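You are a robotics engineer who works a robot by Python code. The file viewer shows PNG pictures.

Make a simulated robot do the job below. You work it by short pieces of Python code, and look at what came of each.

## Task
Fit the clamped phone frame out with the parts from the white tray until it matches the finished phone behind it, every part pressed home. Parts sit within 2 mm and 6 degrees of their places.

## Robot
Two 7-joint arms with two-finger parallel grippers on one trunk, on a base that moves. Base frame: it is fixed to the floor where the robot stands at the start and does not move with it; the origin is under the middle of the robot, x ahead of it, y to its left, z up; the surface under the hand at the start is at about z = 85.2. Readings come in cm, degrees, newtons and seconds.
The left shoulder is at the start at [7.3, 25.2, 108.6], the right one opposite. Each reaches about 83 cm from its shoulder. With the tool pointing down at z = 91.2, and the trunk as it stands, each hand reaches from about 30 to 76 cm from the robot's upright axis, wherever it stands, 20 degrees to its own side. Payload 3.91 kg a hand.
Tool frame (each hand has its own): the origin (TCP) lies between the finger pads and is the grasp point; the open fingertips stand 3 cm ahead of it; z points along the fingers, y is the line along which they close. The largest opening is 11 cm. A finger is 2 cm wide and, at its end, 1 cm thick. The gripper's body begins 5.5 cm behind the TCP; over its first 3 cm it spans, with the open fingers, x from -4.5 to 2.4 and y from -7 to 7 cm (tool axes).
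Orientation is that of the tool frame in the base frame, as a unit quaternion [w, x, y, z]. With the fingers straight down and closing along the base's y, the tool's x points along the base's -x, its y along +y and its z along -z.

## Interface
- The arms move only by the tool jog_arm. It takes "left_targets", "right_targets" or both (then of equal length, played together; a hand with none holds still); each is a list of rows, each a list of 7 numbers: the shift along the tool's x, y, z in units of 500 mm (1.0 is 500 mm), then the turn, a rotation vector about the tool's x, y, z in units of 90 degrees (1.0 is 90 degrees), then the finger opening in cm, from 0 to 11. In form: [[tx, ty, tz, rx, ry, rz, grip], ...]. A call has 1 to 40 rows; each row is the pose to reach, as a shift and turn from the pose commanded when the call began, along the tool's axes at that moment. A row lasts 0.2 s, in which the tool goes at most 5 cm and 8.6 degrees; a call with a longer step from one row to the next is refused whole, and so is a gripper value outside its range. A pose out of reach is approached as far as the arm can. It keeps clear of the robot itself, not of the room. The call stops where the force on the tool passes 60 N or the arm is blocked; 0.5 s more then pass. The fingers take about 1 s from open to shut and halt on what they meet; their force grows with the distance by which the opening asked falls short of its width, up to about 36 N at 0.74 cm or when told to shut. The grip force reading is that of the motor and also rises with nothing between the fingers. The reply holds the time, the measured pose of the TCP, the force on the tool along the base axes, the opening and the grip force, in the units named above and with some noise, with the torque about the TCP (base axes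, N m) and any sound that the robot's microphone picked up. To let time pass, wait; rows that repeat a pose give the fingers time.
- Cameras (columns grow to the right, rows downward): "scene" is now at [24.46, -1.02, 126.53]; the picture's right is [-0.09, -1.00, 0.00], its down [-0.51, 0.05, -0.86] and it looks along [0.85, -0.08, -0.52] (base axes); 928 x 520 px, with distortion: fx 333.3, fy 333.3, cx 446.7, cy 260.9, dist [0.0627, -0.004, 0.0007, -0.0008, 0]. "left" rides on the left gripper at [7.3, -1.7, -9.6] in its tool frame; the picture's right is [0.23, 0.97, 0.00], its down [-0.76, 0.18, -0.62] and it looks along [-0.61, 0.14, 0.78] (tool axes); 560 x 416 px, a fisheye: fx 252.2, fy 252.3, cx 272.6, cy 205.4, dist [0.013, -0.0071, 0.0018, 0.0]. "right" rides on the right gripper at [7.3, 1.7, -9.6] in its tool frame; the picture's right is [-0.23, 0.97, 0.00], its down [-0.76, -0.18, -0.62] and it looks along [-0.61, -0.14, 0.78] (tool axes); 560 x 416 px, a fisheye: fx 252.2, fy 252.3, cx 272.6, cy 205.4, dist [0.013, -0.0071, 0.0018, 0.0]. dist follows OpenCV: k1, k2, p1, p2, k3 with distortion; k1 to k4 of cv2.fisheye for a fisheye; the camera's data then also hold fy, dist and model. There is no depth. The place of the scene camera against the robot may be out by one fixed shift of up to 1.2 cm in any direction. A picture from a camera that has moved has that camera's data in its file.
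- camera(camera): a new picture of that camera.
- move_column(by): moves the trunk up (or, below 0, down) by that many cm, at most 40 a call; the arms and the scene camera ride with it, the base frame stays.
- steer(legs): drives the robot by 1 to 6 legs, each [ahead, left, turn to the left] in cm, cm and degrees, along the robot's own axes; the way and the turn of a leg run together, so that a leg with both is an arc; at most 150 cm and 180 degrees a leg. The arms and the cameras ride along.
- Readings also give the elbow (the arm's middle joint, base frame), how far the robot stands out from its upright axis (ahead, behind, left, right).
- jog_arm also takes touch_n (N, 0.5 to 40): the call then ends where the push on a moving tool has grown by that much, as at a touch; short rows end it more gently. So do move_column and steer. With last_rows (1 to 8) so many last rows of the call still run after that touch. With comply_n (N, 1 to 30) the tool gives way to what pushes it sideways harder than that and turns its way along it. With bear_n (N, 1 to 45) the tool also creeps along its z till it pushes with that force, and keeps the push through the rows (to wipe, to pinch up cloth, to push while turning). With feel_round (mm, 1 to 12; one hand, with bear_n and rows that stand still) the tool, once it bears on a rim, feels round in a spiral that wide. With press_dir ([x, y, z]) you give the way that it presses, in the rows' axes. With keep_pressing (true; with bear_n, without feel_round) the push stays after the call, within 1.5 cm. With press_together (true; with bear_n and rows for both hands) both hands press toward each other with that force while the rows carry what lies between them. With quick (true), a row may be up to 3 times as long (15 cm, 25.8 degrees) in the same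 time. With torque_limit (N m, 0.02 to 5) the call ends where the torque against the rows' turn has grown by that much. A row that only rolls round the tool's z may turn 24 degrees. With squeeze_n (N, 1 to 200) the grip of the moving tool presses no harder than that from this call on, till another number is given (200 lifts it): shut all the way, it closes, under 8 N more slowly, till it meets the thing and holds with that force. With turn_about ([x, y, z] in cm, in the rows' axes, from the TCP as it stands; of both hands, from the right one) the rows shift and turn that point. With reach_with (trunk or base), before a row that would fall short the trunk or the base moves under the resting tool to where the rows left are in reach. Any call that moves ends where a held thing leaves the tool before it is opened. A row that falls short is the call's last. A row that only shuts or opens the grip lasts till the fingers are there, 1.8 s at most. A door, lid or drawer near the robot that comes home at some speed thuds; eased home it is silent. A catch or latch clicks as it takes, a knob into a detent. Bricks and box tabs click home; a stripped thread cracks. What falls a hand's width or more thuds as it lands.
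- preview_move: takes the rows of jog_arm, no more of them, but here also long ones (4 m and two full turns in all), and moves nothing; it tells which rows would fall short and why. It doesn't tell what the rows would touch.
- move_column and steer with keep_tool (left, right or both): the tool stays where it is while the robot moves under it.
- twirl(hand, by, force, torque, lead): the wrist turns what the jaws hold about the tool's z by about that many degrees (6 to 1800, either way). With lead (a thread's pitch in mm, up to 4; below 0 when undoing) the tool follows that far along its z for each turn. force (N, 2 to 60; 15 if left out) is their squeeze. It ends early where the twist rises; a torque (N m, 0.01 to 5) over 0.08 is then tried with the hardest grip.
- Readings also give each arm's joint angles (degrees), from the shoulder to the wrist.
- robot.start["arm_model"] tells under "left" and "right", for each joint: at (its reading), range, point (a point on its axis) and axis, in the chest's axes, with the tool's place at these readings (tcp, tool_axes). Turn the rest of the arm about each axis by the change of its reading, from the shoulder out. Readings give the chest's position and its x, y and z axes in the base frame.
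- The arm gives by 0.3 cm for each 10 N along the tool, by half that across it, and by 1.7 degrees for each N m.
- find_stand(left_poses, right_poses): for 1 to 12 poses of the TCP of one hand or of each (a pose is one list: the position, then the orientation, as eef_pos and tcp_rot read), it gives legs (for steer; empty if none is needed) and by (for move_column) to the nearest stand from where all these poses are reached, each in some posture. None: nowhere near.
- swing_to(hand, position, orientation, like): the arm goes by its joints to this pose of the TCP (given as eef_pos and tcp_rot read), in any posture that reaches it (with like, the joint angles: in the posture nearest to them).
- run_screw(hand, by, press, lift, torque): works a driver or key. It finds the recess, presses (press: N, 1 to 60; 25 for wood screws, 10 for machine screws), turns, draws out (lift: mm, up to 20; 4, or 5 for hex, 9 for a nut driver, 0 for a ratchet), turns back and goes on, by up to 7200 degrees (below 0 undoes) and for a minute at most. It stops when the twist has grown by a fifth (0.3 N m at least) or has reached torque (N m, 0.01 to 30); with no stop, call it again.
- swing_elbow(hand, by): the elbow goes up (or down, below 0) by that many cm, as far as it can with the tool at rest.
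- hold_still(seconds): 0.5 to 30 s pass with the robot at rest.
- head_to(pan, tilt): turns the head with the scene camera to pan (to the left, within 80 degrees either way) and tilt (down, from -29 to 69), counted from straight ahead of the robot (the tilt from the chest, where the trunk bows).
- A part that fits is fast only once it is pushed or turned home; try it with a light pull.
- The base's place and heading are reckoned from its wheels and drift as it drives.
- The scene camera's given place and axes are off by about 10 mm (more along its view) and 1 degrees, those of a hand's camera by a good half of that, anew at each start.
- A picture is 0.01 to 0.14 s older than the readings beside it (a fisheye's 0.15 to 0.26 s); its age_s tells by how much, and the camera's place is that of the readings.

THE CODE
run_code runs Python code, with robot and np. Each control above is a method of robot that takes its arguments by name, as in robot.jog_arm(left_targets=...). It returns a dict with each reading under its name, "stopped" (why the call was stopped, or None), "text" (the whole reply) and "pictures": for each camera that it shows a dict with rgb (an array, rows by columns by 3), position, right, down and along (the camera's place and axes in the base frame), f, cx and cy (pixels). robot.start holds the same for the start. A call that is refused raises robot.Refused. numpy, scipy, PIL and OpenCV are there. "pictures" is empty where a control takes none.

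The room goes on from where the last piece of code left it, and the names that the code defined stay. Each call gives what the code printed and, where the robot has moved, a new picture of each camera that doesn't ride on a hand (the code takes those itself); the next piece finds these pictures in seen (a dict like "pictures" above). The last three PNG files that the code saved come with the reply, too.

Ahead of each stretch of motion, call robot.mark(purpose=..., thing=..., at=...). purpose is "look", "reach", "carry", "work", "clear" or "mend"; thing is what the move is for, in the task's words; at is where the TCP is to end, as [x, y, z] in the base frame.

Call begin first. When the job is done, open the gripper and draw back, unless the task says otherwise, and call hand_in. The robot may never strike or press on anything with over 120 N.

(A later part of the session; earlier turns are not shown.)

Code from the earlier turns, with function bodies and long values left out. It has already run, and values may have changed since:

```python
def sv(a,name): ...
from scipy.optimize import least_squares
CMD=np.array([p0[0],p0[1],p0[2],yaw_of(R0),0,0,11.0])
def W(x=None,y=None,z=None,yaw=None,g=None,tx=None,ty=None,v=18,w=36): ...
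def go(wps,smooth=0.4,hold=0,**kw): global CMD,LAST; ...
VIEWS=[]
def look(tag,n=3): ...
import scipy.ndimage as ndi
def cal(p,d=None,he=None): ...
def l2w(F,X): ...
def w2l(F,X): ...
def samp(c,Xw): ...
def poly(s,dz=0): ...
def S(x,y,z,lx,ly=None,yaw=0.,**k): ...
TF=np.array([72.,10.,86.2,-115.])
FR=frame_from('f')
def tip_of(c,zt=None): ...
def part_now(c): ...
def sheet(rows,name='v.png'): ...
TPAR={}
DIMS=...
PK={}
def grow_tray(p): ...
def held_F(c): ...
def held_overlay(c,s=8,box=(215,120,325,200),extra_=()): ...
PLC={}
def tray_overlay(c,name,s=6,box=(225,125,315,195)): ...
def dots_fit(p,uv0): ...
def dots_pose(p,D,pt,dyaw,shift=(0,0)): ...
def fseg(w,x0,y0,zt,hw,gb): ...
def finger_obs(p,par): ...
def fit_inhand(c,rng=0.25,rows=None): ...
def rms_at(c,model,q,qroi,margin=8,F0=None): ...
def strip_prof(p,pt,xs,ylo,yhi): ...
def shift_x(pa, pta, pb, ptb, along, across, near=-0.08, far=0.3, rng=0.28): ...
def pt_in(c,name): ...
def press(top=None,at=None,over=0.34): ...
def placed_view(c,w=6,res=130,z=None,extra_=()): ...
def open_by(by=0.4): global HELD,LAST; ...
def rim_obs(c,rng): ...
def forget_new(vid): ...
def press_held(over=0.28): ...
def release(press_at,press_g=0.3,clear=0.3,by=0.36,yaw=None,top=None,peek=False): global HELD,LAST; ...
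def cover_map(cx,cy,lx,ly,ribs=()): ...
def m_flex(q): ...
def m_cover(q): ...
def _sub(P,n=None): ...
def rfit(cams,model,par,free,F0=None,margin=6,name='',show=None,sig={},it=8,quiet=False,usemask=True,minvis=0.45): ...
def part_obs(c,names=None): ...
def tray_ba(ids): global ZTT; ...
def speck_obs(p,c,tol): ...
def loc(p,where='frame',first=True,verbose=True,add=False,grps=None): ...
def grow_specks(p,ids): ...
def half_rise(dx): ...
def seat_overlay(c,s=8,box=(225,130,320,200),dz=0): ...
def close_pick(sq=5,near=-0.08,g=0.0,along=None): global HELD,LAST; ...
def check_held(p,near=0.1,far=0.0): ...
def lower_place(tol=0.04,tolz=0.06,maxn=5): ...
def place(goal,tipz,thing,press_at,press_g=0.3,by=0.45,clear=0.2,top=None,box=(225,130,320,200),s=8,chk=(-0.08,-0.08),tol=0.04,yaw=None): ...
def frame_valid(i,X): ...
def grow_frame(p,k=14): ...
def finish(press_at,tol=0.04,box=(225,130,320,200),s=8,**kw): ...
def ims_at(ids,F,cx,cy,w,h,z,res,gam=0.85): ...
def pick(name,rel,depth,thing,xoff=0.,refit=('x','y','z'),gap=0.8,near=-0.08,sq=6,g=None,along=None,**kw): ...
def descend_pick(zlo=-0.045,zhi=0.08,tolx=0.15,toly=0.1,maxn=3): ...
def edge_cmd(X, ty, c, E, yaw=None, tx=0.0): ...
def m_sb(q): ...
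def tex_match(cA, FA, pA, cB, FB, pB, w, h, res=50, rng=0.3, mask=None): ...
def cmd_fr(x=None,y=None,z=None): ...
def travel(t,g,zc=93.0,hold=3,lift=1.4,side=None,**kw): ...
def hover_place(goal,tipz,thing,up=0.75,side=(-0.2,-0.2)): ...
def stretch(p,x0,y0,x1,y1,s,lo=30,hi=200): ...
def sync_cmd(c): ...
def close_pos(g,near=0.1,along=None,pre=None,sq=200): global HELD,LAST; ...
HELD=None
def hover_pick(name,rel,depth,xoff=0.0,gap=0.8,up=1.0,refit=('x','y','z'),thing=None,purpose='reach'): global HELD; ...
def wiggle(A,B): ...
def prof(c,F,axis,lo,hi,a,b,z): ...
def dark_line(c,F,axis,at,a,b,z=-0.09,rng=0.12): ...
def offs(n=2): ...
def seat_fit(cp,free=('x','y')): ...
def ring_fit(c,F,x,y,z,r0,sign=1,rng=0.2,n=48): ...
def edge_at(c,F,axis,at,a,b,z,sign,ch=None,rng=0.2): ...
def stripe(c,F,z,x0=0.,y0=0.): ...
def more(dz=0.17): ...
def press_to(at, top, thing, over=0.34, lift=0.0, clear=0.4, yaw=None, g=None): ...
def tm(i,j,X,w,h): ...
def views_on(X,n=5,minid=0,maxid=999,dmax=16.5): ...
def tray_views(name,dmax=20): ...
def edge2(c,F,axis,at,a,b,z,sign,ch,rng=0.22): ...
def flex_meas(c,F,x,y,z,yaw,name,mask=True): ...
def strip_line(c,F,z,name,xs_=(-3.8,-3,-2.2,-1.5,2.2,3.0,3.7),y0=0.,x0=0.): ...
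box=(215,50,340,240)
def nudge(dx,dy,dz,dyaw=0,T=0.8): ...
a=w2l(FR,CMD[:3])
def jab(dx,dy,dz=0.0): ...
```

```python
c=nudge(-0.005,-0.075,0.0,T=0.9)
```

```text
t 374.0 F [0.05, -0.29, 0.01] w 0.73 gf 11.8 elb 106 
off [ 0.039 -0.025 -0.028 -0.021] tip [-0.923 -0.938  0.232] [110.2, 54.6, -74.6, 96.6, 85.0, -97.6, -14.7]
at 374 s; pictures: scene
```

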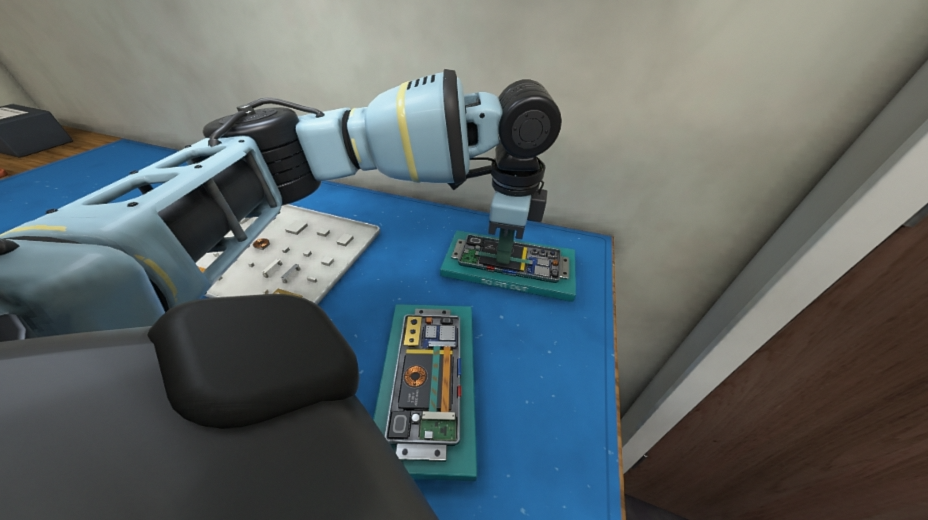

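```python
c=release([-5.42,-0.92],press_g=0.0,clear=0.2,by=0.5,peek=True,top=0.5)
cp=cal(VIEWS[PLC['peek']]); print({k:round(float(v),3) for k,v in flex_meas(cp,FR,-1.028,-0.92,0.305,0,'teal',False).items()}); print(strip_line(cp,FR,0.305,'teal',y0=-0.92,x0=-1.028))
sv(seat_overlay(cp,6,box),'v.png')
```

```text
t 375.0 F [0.06, 0.0, 0.21] w 1.24 gf 0.0 elb 106 
after opening: picture shift 0.07 (= drop 0.12) ncc 0.63 tip moved [-0.     0.     0.003]
t 377.7 F [-0.33, 0.19, -0.53] w 0.0 gf 24.9 elb 106 
tip [-5.454 -1.061  0.777]
{'in-1': -1.04, 'cy-1': -0.95, 'cw-1': 0.904, 'in+1': -1.049, 'cy+1': -0.831, 'cw+1': 0.68}
(array([0.404, 0.406, 0.412, 0.413, 0.423, 0.399, 0.42 ]), array([-0.45 , -0.452, -0.45 , -0.45 , -0.427, -0.32 , -0.312]))
at 378 s; pictures: scene, v.png
```

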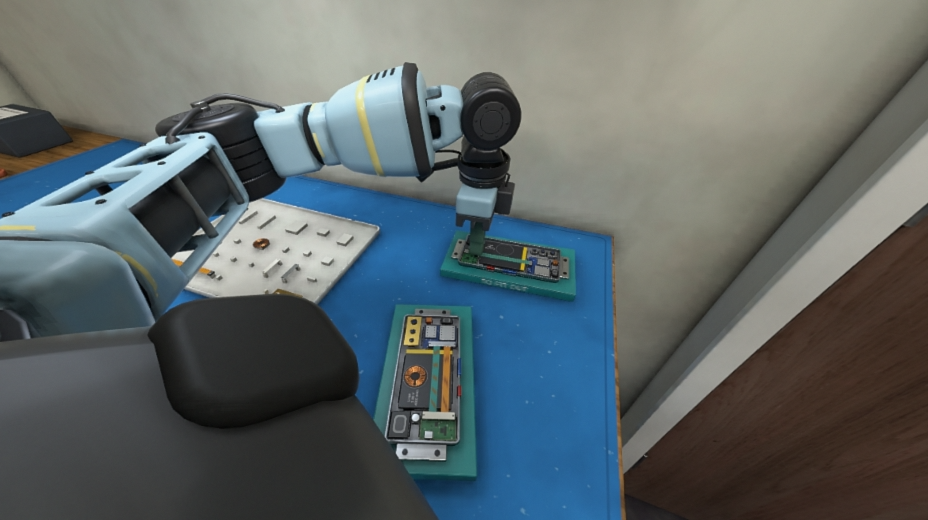

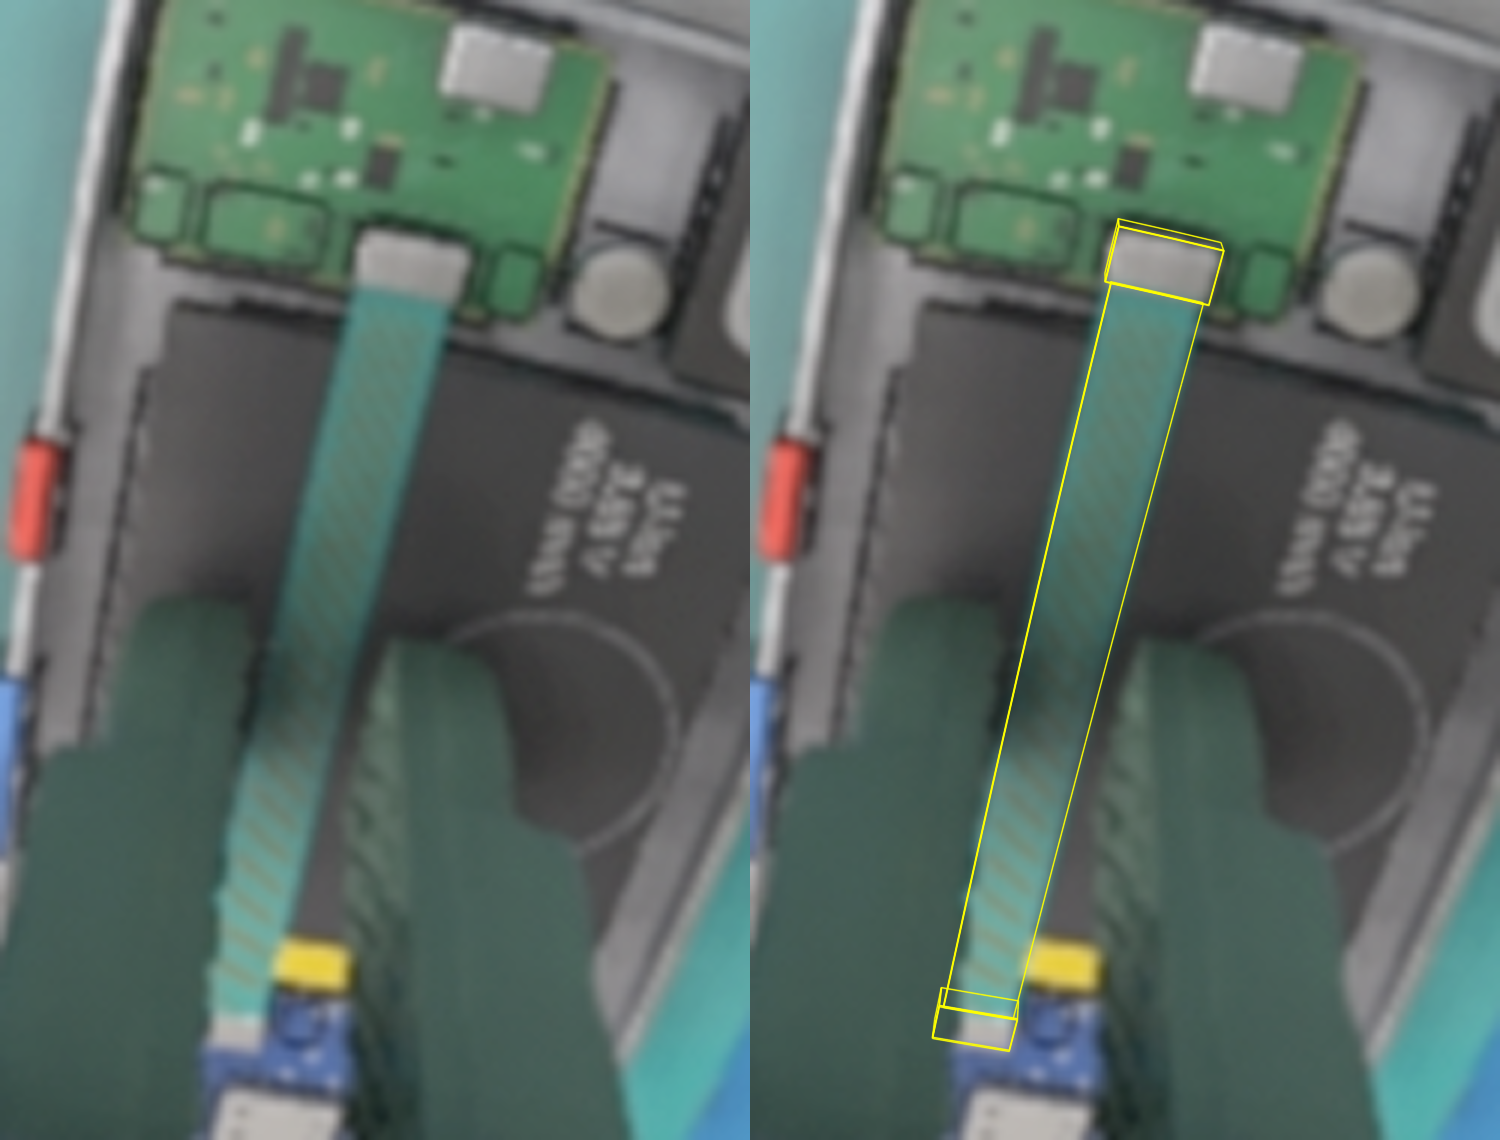

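```python
r=press_to([-5.45,-0.95],0.275,'teal flex cable',over=0.36)
```

```text
t 379.4 F [0.42, 0.12, 4.04] w 0.0 gf 24.4 elb 106 ['heard: snap']
pressed: tip [-5.479 -0.9    0.272] HEARD snap
at 379 s; pictures: scene
```

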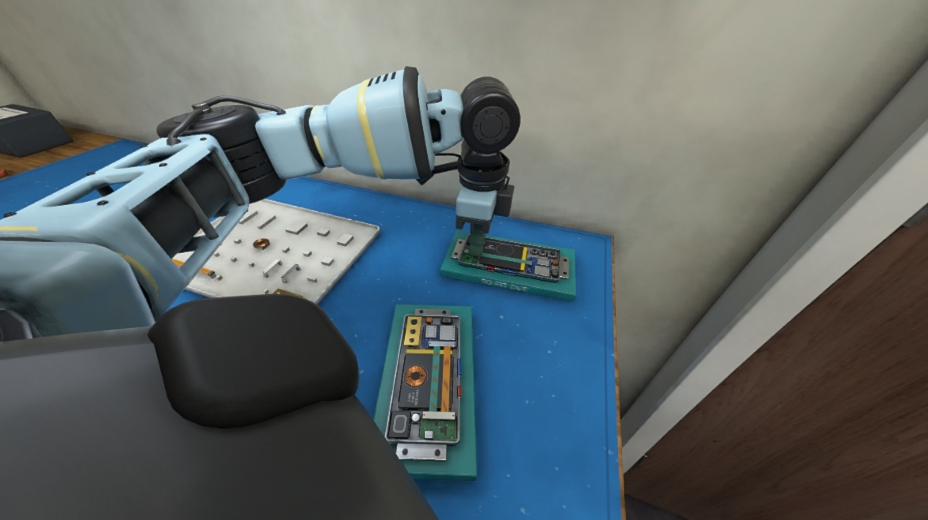

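```python
r=press_to([3.35,-0.92],0.275,'teal flex cable',over=0.42)
```

```text
t 382.7 F [-0.2, 1.28, 8.05] w 0.0 gf 24.7 elb 106 
pressed: tip [ 3.335 -0.884  0.283] HEARD None
at 383 s; pictures: scene
```

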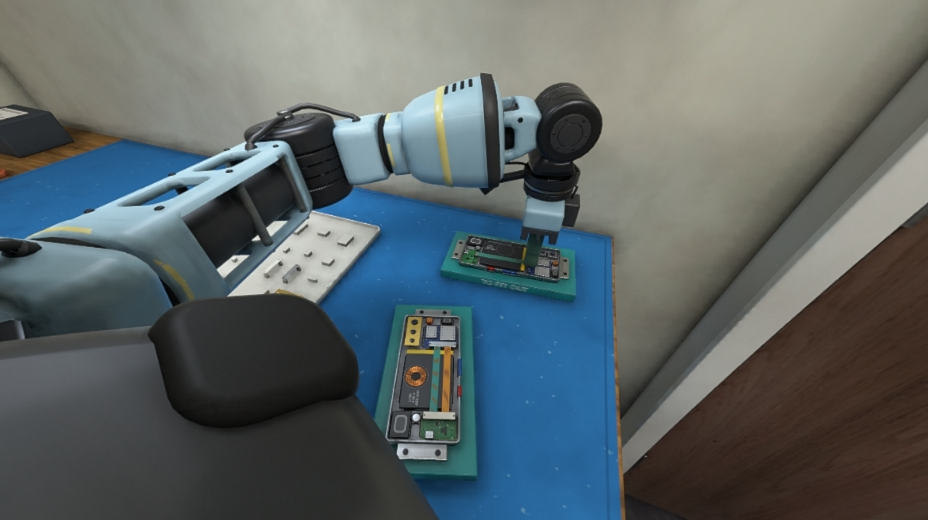

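```python
cover_map(-1.028,-0.92,9.3,0.9); grow_frame(VIEWS[-1])
TPAR['orflex'].update(z=0.275,yaw=-0.66); PK['skip']=None
c=hover_pick('orflex',0,0.19,xoff=0.0,thing='orange flex cable',gap=0.8,refit=()); grow_tray(VIEWS[-1]); q=TPAR['orflex']
print({k:round(float(v),3) for k,v in flex_meas(c,TF,q['x'],q['y'],q['z'],q['yaw'],'orflex',False).items()})
sv(tray_overlay(c,'orflex',5,(200,45,350,240)),'v.png')
```

```text
grew frame 9
t 387.4 F [0.03, -0.19, -0.46] w 1.48 gf 0.2 elb 113 
loc v205 tray 0/4 matT 18/23 marks [] lines 2 (0.16) pts 0.24 sd 0.012 true-cmd [-0.22  0.1   0.05] [-0.08 -0.03 -0.06]
grew 4 4
{'in-1': -8.901, 'cy-1': -9.33, 'cw-1': 0.841, 'in+1': -8.886, 'cy+1': -9.546, 'cw+1': 0.879}
at 387 s; pictures: scene, v.png
```

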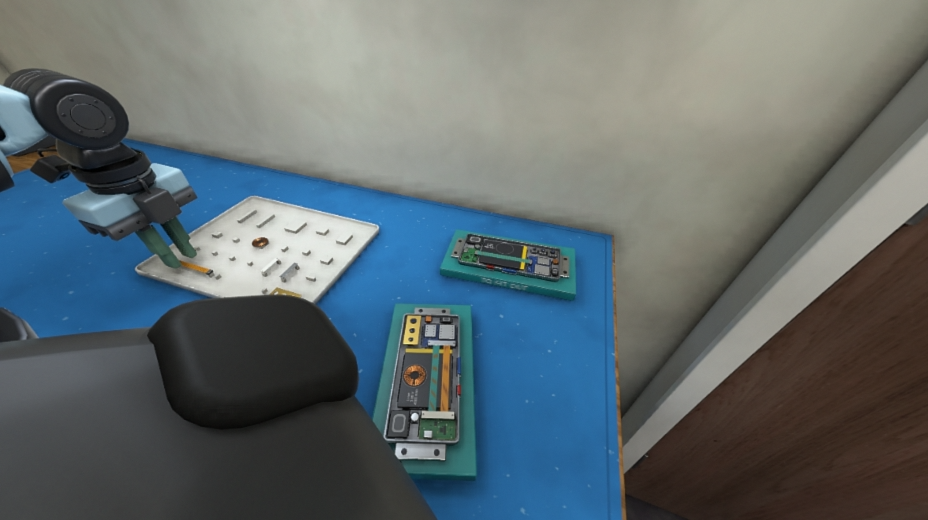

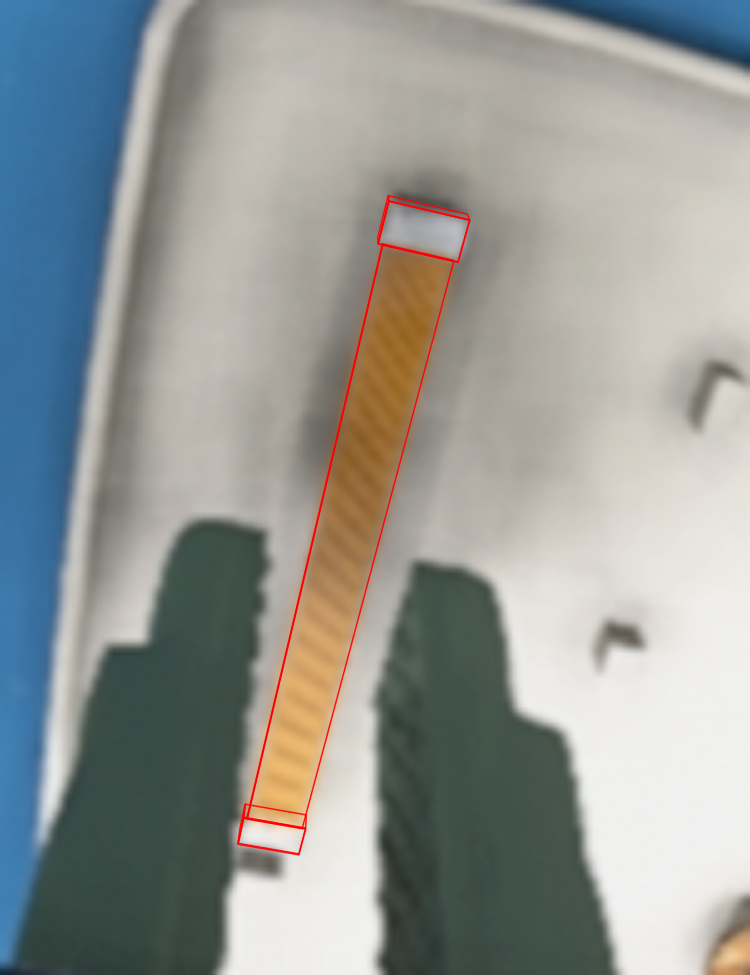

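```python
TPAR['orflex'].update(x=-8.89,y=-9.39,z=0.28)
c=descend_pick(zlo=-0.03,zhi=0.08,tolx=0.3,toly=0.1); q=TPAR['orflex']
print({k:round(float(v),3) for k,v in flex_meas(c,TF,q['x'],q['y'],q['z'],q['yaw'],'orflex',False).items()})
PK['skip']='orflex'; PK['rows']=[]; c=close_pick(sq=6,near=0.2); PK['skip']=None; print(HELD['pt'],HELD['w'])
print({k:round(float(v),3) for k,v in flex_meas(c,held_F(c),0,0,q['z'],0,'orflex',False).items()}); print(strip_line(c,held_F(c),q['z'],'orflex'))
sv(np.hstack([tray_overlay(cal(VIEWS[-2]),'orflex',5,(215,55,340,240)),held_overlay(c,5,(215,55,340,240))]),'v.png')
```

```text
t 388.9 F [0.23, -0.11, 0.19] w 1.48 gf 0.1 elb 112 
grip err (tool x,y) 0.055 -0.054 dz 0.062 yaw 0.08
{'in-1': -8.908, 'cy-1': -9.347, 'cw-1': 0.863, 'in+1': -8.888, 'cy+1': nan, 'cw+1': nan}
t 390.1 F [-0.08, -0.01, -0.23] w 0.68 gf 25.2 elb 112 
pre [ 0.115 -0.036  2.947] closed [ 0.105 -0.032  2.961]
shift 0.00 ncc 0.75
depth 0.246
[0.105 0.018 2.954] 0.68
{'in-1': -0.02, 'cy-1': -0.014, 'cw-1': 0.866, 'in+1': nan, 'cy+1': nan, 'cw+1': nan}
(array([0.389, 0.385, 0.394, 0.392, 0.398, 0.403, 0.423]), array([-0.422, -0.417, -0.426, -0.428,    nan,    nan,    nan]))
at 390 s; pictures: scene, v.png
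```

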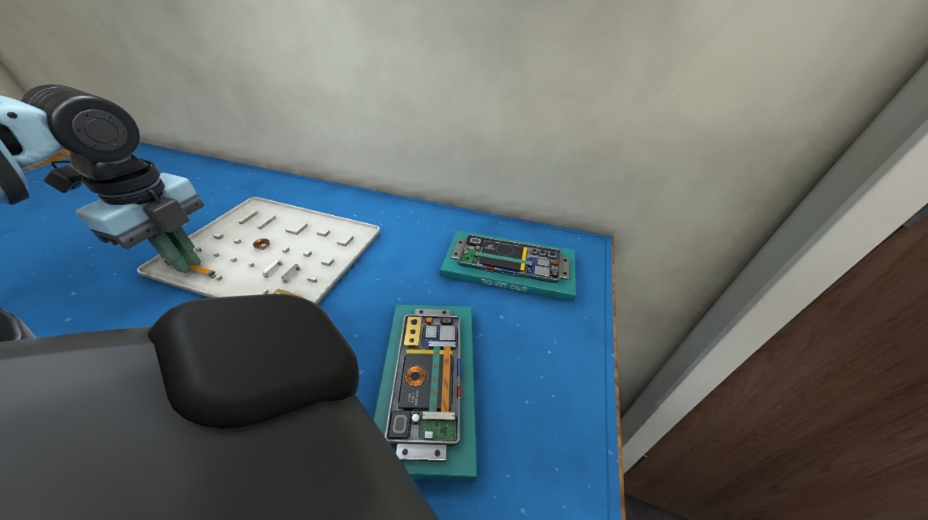

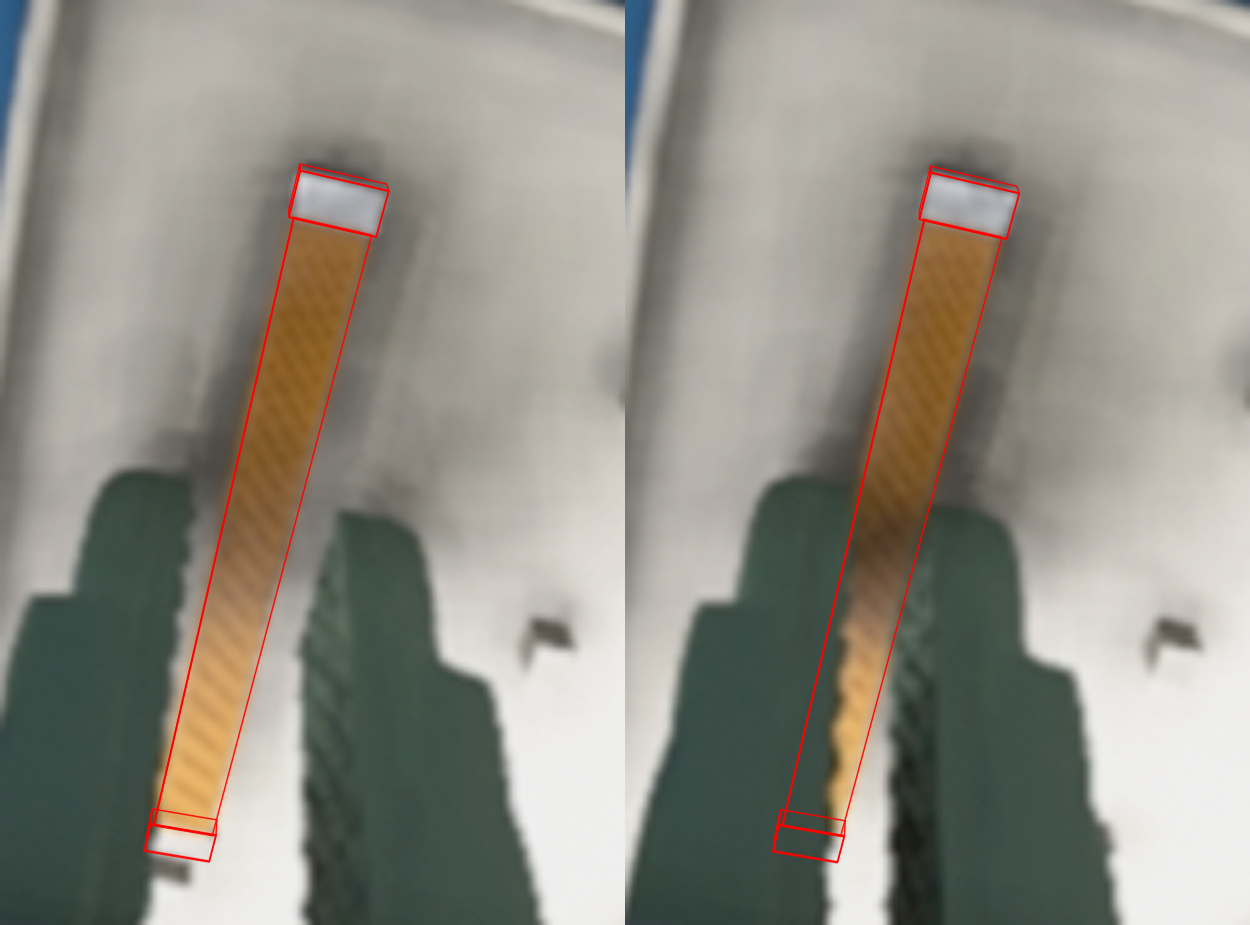

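```python
HELD['dyaw']=0.15; HELD['pt'][1]=0.01; HELD['pt'][0]+=0.012
c=hover_place([-1.028,-2.207,0.305,0.0],0.37,'orange flex cable',side=(0.24,0.2))
m=flex_meas(c,held_F(c),0,0,0.28,0,'orflex',False); print({k:round(float(v),3) for k,v in m.items()}); print(strip_line(c,held_F(c),0.28,'orflex'))
box=(215,50,340,240); fen=[poly(S(x,-2.207,0,0.64,1.035)) for x in (-5.42,3.365)]
a=held_overlay(c,6,box,extra_=fen)
if abs(m['in-1'])<0.04 and abs(m['cy-1'])<0.04 and abs(part_now(c)[3])<0.3:
    PLC['rel'][3]=part_now(c)[3]
    c=lower_place(tol=0.03,tolz=0.06,maxn=1); offs(); PLC['rel'][3]=0; print(part_now(c)); a=np.hstack([a,held_overlay(c,6,box,extra_=fen)])
sv(a,'v.png')
```

```text
t 394.6 F [0.35, -0.11, 0.18] w 0.68 gf 24.0 elb 106 
release top z 0.62, drop 0.31
loc v208 frame 14/15 mat 13/14 marks [0.1 0.3] lines 22 (0.10) pts 0.08 sd 0.007 true-cmd [-0.17  0.08 -0.12] [ 0.03  0.1  -0.26]
part at [-0.707 -2.052  1.284 -0.255] err [-0.321 -0.155 -0.668  0.255] tip z 1.038 tilt [ 0.101 -0.006]
{'in-1': -0.073, 'cy-1': -0.006, 'cw-1': 0.903, 'in+1': nan, 'cy+1': nan, 'cw+1': nan}
(array([0.435, 0.437, 0.435, 0.428, 0.436, 0.424, 0.428]), array([-0.419, -0.421, -0.422, -0.424,    nan,    nan,    nan]))
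at 395 s; pictures: scene, v.png
```

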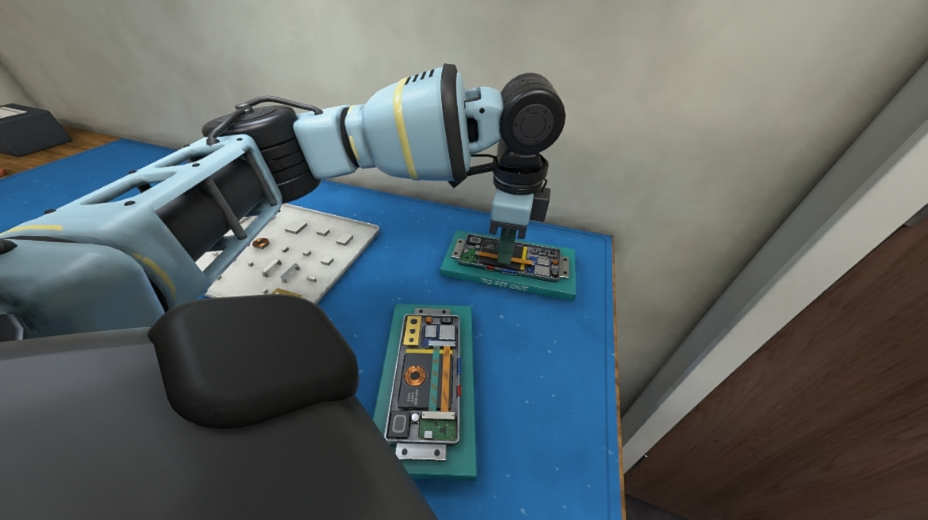

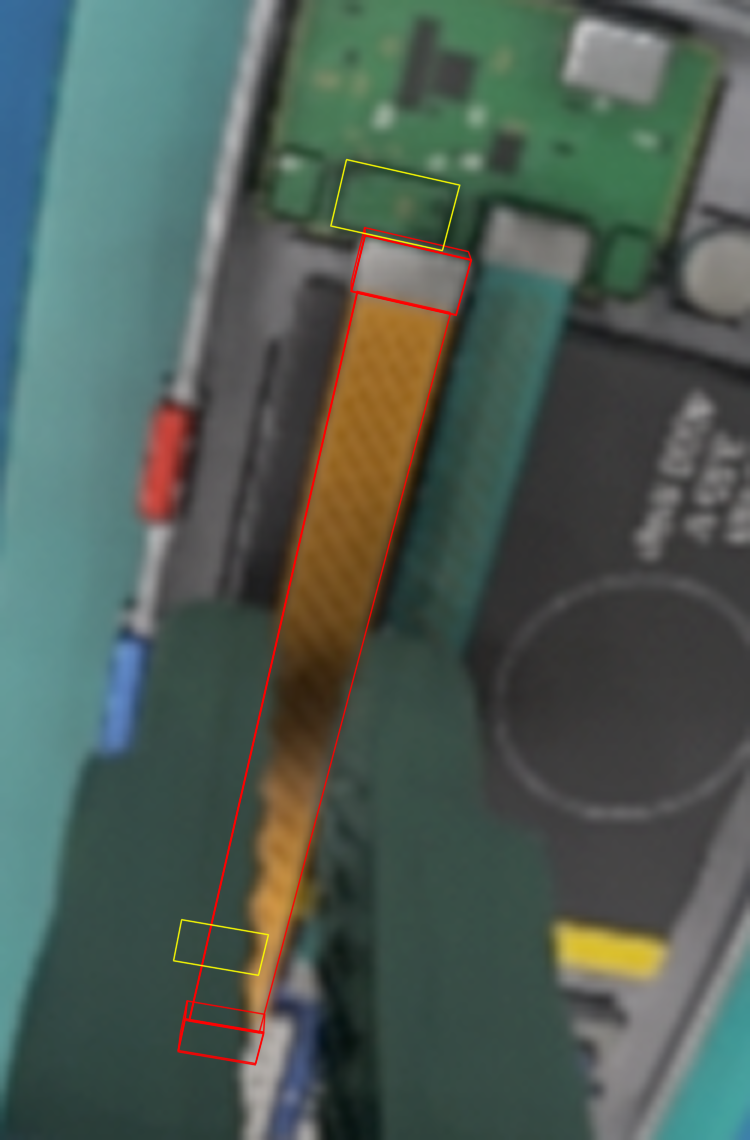

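```python
def cap_x(c,F,x,y,z,name):
    ch=[1,0,-1,False] if name=='orflex' else [-1,1,0,False]
    return round(edge2(c,F,0,x-4.14,y-0.25,y+0.25,z,1,ch)+4.14-x,3),round(edge2(c,F,0,x-4.64,y-0.25,y+0.25,z,1,[0.3,0.3,0.4,False])+4.64-x,3)
for i in (207,208): cc=cal(VIEWS[i]); print(i,cap_x(cc,held_F(cc),0,0,0.28,'orflex'))
print('teal seated',cap_x(c,FR,-1.028,-0.92,0.305,'teal'))
e=cap_x(c,held_F(c),0,0,0.28,'orflex')
if abs(e[0]+e[1])/2<0.035:
    c=lower_place(tol=0.03,tolz=0.06,maxn=1); offs(); print(part_now(c)); sv(held_overlay(c,6,box,extra_=fen),'v.png')
```

```text
207 (np.float64(0.013), np.float64(0.019))
208 (np.float64(0.003), np.float64(0.007))
teal seated (np.float64(0.005), np.float64(0.02))
   off [-0.013 -0.031 -0.002  0.269] tip z 0.368 Fz 0.56 
208 cmd [-0.575 -1.875  4.36 ] true-cmd [-0.016 -0.183 -0.122] [110.6, 54.6, -73.6, 98.8, 85.7, -99.1, -12.7]
209 cmd [-0.896 -2.029  3.692] true-cmd [-0.028 -0.215 -0.124] [109.7, 55.2, -73.7, 99.6, 85.3, -98.3, -12.1]
[-1.041 -2.238  0.613  0.269]
at 396 s; pictures: scene, v.png
```

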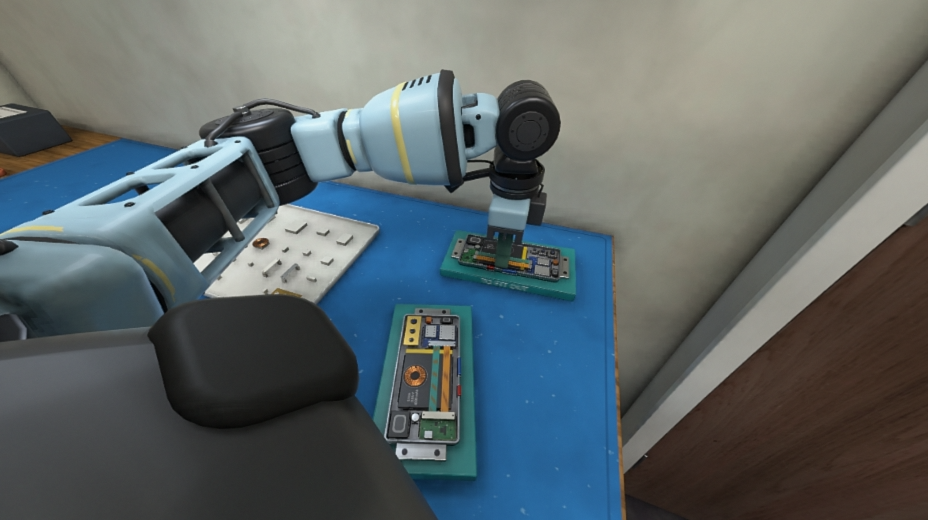

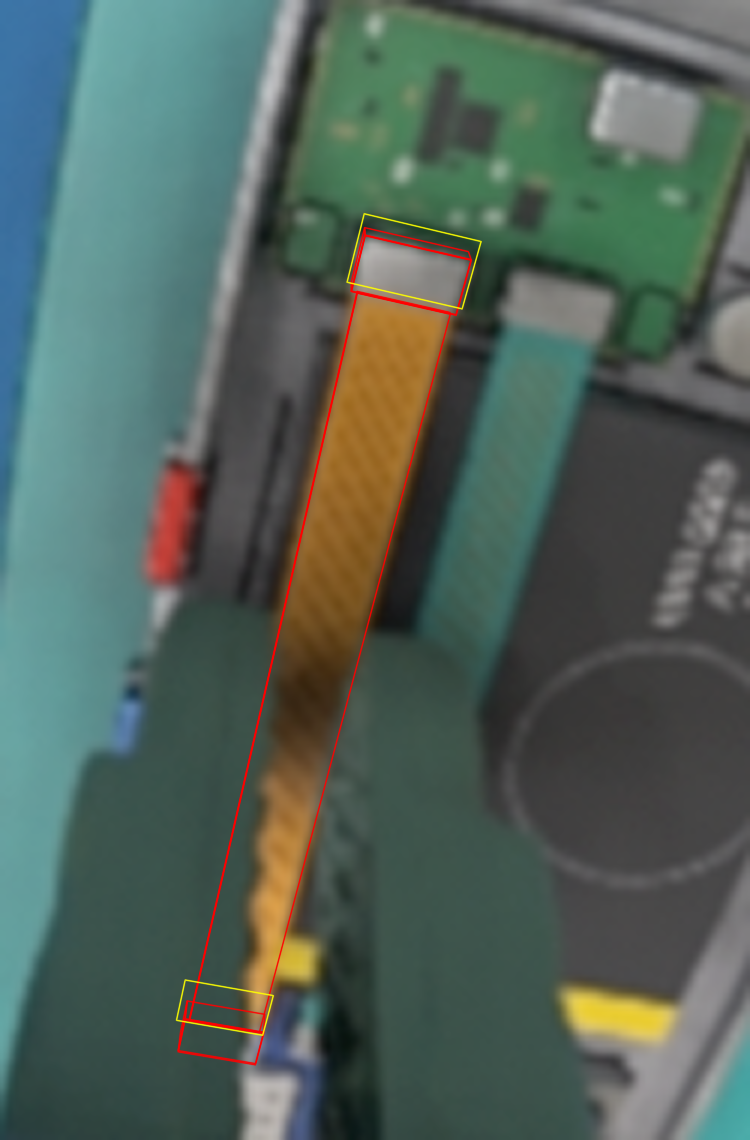

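```python
c=release([-5.42,-2.42],press_g=0.0,clear=0.05,by=0.52,peek=True,top=0.5)
cp=cal(VIEWS[PLC['peek']]); print({k:round(float(v),3) for k,v in flex_meas(cp,FR,-1.028,-2.207,0.305,0,'orflex',False).items()}); print(strip_line(cp,FR,0.305,'orflex',y0=-2.207,x0=-1.028),cap_x(cp,FR,-1.028,-2.207,0.305,'orflex'))
sv(seat_overlay(cp,6,box),'v.png')
```

```text
t 397.1 F [0.28, 0.0, 0.02] w 1.22 gf 0.1 elb 106 
after opening: picture shift 0.08 (= drop 0.14) ncc 0.51 tip moved [ 0.011 -0.008  0.005]
t 399.6 F [-0.23, 0.3, -0.29] w 0.01 gf 28.1 elb 106 
tip [-5.324 -2.415  0.877]
{'in-1': -1.08, 'cy-1': -2.202, 'cw-1': 0.916, 'in+1': nan, 'cy+1': -2.122, 'cw+1': 0.674}
(array([0.436, 0.434, 0.429, 0.428, 0.412, 0.418, 0.41 ]), array([-0.398, -0.403, -0.409, -0.413, -0.377, -0.326, -0.305])) (np.float64(-0.0), np.float64(-0.007))
at 400 s; pictures: scene, v.png
```

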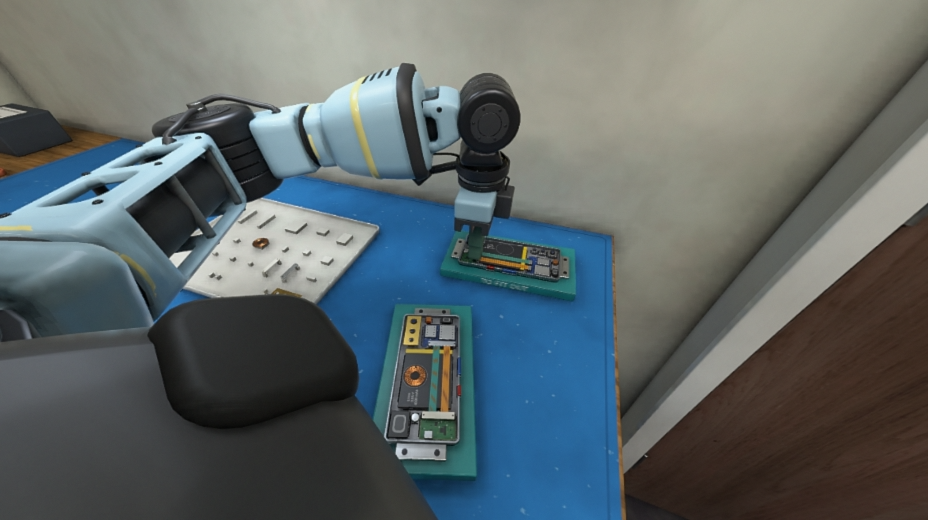

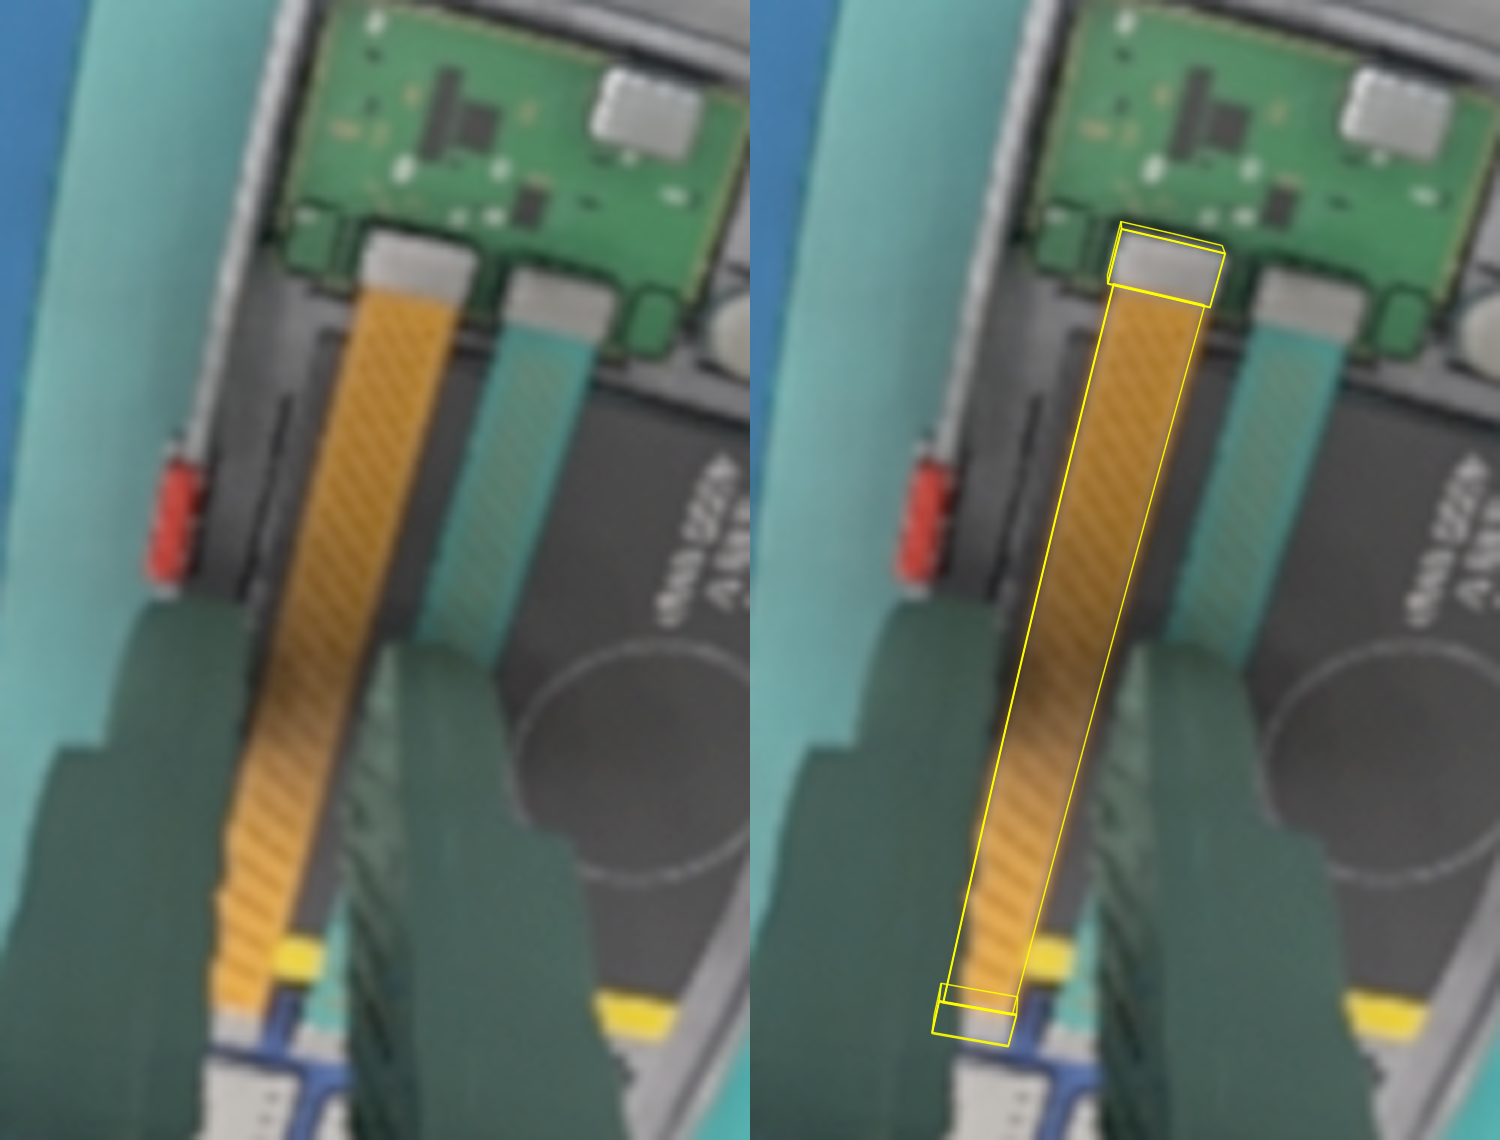

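```python
r=press_to([-5.42,-2.45],0.275,'orange flex cable',over=0.42)
```

```text
t 401.3 F [-1.55, 0.67, 8.57] w 0.01 gf 28.1 elb 106 ['heard: snap']
pressed: tip [-5.563 -2.49   0.263] HEARD snap
at 401 s; pictures: scene
```

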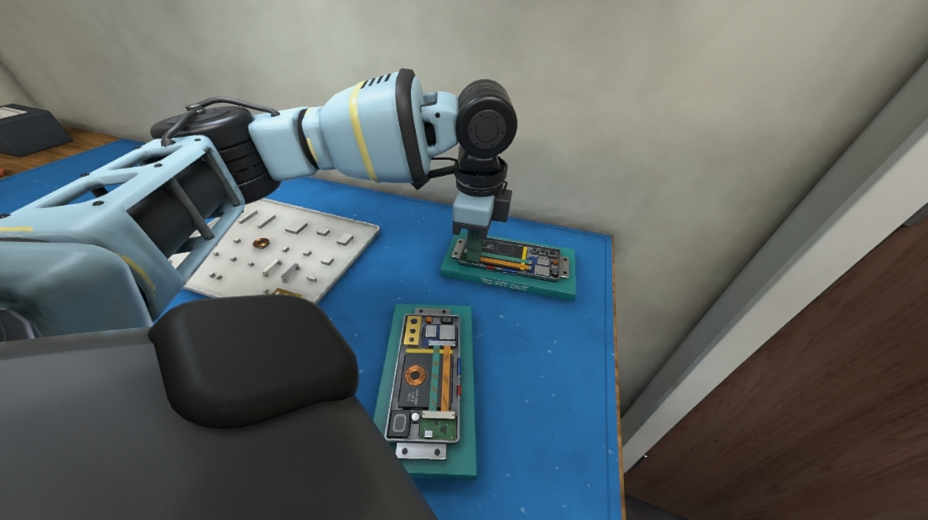

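```python
cover_map(-1.028,-2.207,9.3,0.9); PK['skip']=None
TPAR['coil'].update(z=0.035)
c=hover_pick('coil',0,0.2,xoff=0.0,thing='copper charging coil',gap=0.8,refit=('x','y','z','lx')); grow_tray(VIEWS[-1])
sheet([tray_overlay(c,'coil',8,(215,105,335,200))]+PK['rows'])
```

```text
t 405.0 F [0.09, -0.33, -0.03] w 3.4 gf 0.1 elb 112 
loc v213 tray 2/4 matT 21/22 marks [0.5] lines 14 (0.02) pts 0.22 sd 0.013 true-cmd [-0.34  0.05 -0.03] [ 0.01 -0.09  0.02]
coil[166, 54, 66, 10, 213] x -3.086(2) y -0.688(2) z 0.024(6) lx 2.541(4) rms 11.6 nv 5
grew 2 0
at 405 s; pictures: scene, v.png
```

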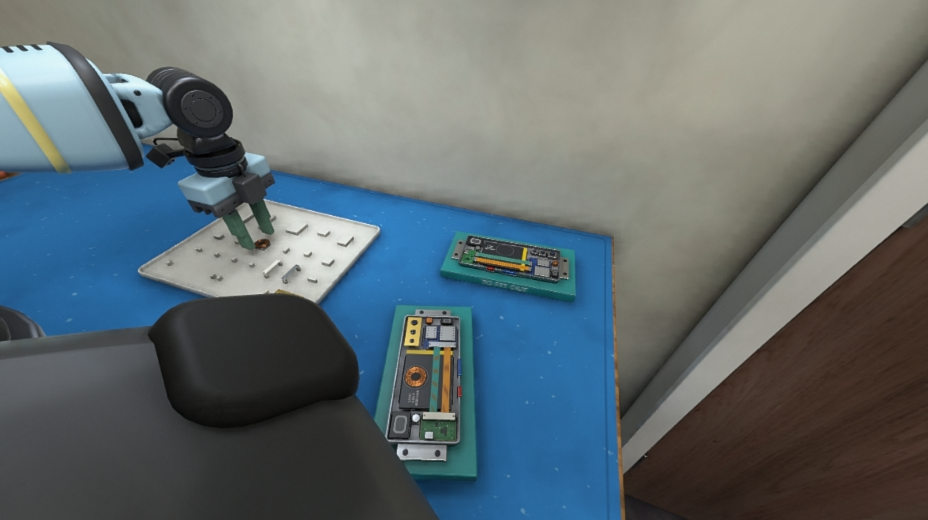

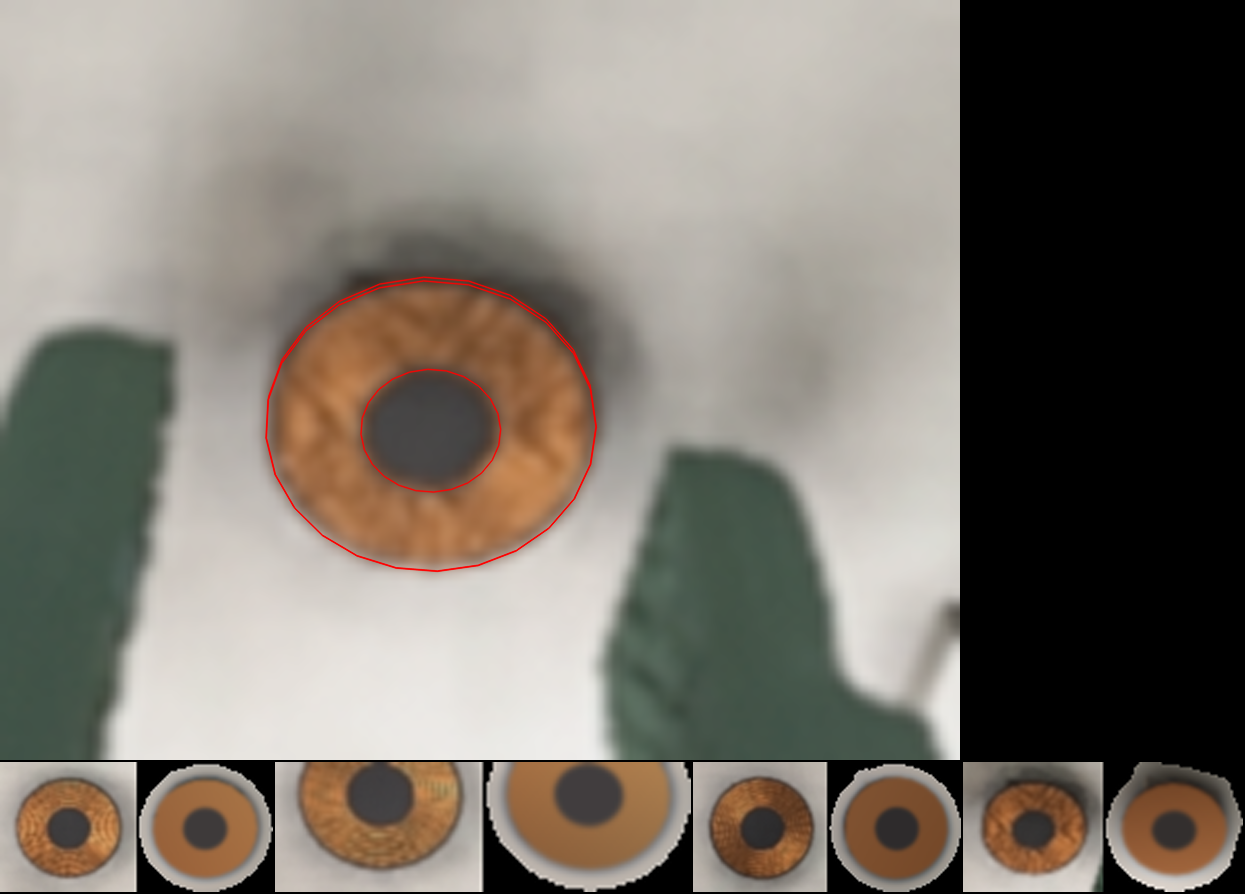

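```python
DIMS['coil']=(2.55,2.55)
c=descend_pick(zlo=-0.03,zhi=0.08,tolx=0.15,toly=0.09); PK['skip']='coil'; c=close_pick(sq=5,near=-0.2); PK['skip']=None; print(HELD['pt'],HELD['w'])
def coil_fit(c,F,x,y,z):
    out=[]
    for r0,sg in ((0.54,1),(1.22,-1)):
        P=[]
        for t in np.linspace(0,2*np.pi,40,endpoint=False):
            rr=np.arange(r0-0.3,r0+0.3,0.01); ts=t+np.linspace(-0.07,0.07,5)
            X=np.stack([x+rr[:,None]*np.cos(ts),y+rr[:,None]*np.sin(ts),np.full((len(rr),5),z)],-1); v,uv=samp(c,l2w(F,X))
            d=sg*ndi.gaussian_filter1d(v.mean(1)@np.array([1,0,-1.]),4,order=1,mode='nearest'); i=d.argmax()
            if 2<i<len(rr)-3 and d[i]>0.5: P.append((x+rr[i]*np.cos(t),y+rr[i]*np.sin(t)))
        P=np.array(P); s_=least_squares(lambda a:(np.hypot((P[:,0]-a[0])/a[2],(P[:,1]-a[1])/a[3])-1)*r0,[x,y,r0,r0],loss='cauchy',f_scale=0.02); out.append(s_.x.round(3))
    return out
print(coil_fit(c,held_F(c),0,0,TPAR['coil']['z']))
```

```text
t 406.5 F [-0.16, -0.25, 0.07] w 3.4 gf 0.1 elb 113 
grip err (tool x,y) -0.088 -0.171 dz 0.003 yaw -0.03
t 407.8 F [-0.23, 0.01, -0.01] w 3.4 gf 0.1 elb 112 
grip err (tool x,y) -0.077 0.048 dz -0.003 yaw -0.01
t 409.2 F [-0.06, -0.14, -0.02] w 2.52 gf 5.0 elb 112 
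pre [-0.017  0.066  3.003] closed [-0.023  0.066  3.003]
shift -0.01 ncc 0.98
held [-0.028  0.018  2.994]
depth 0.206
[-0.028  0.018  2.994] 2.52
[array([-0.025, -0.019,  0.531,  0.524]), array([-0.032, -0.011,  1.21 ,  1.215])]
at 409 s; pictures: scene, v.png
```

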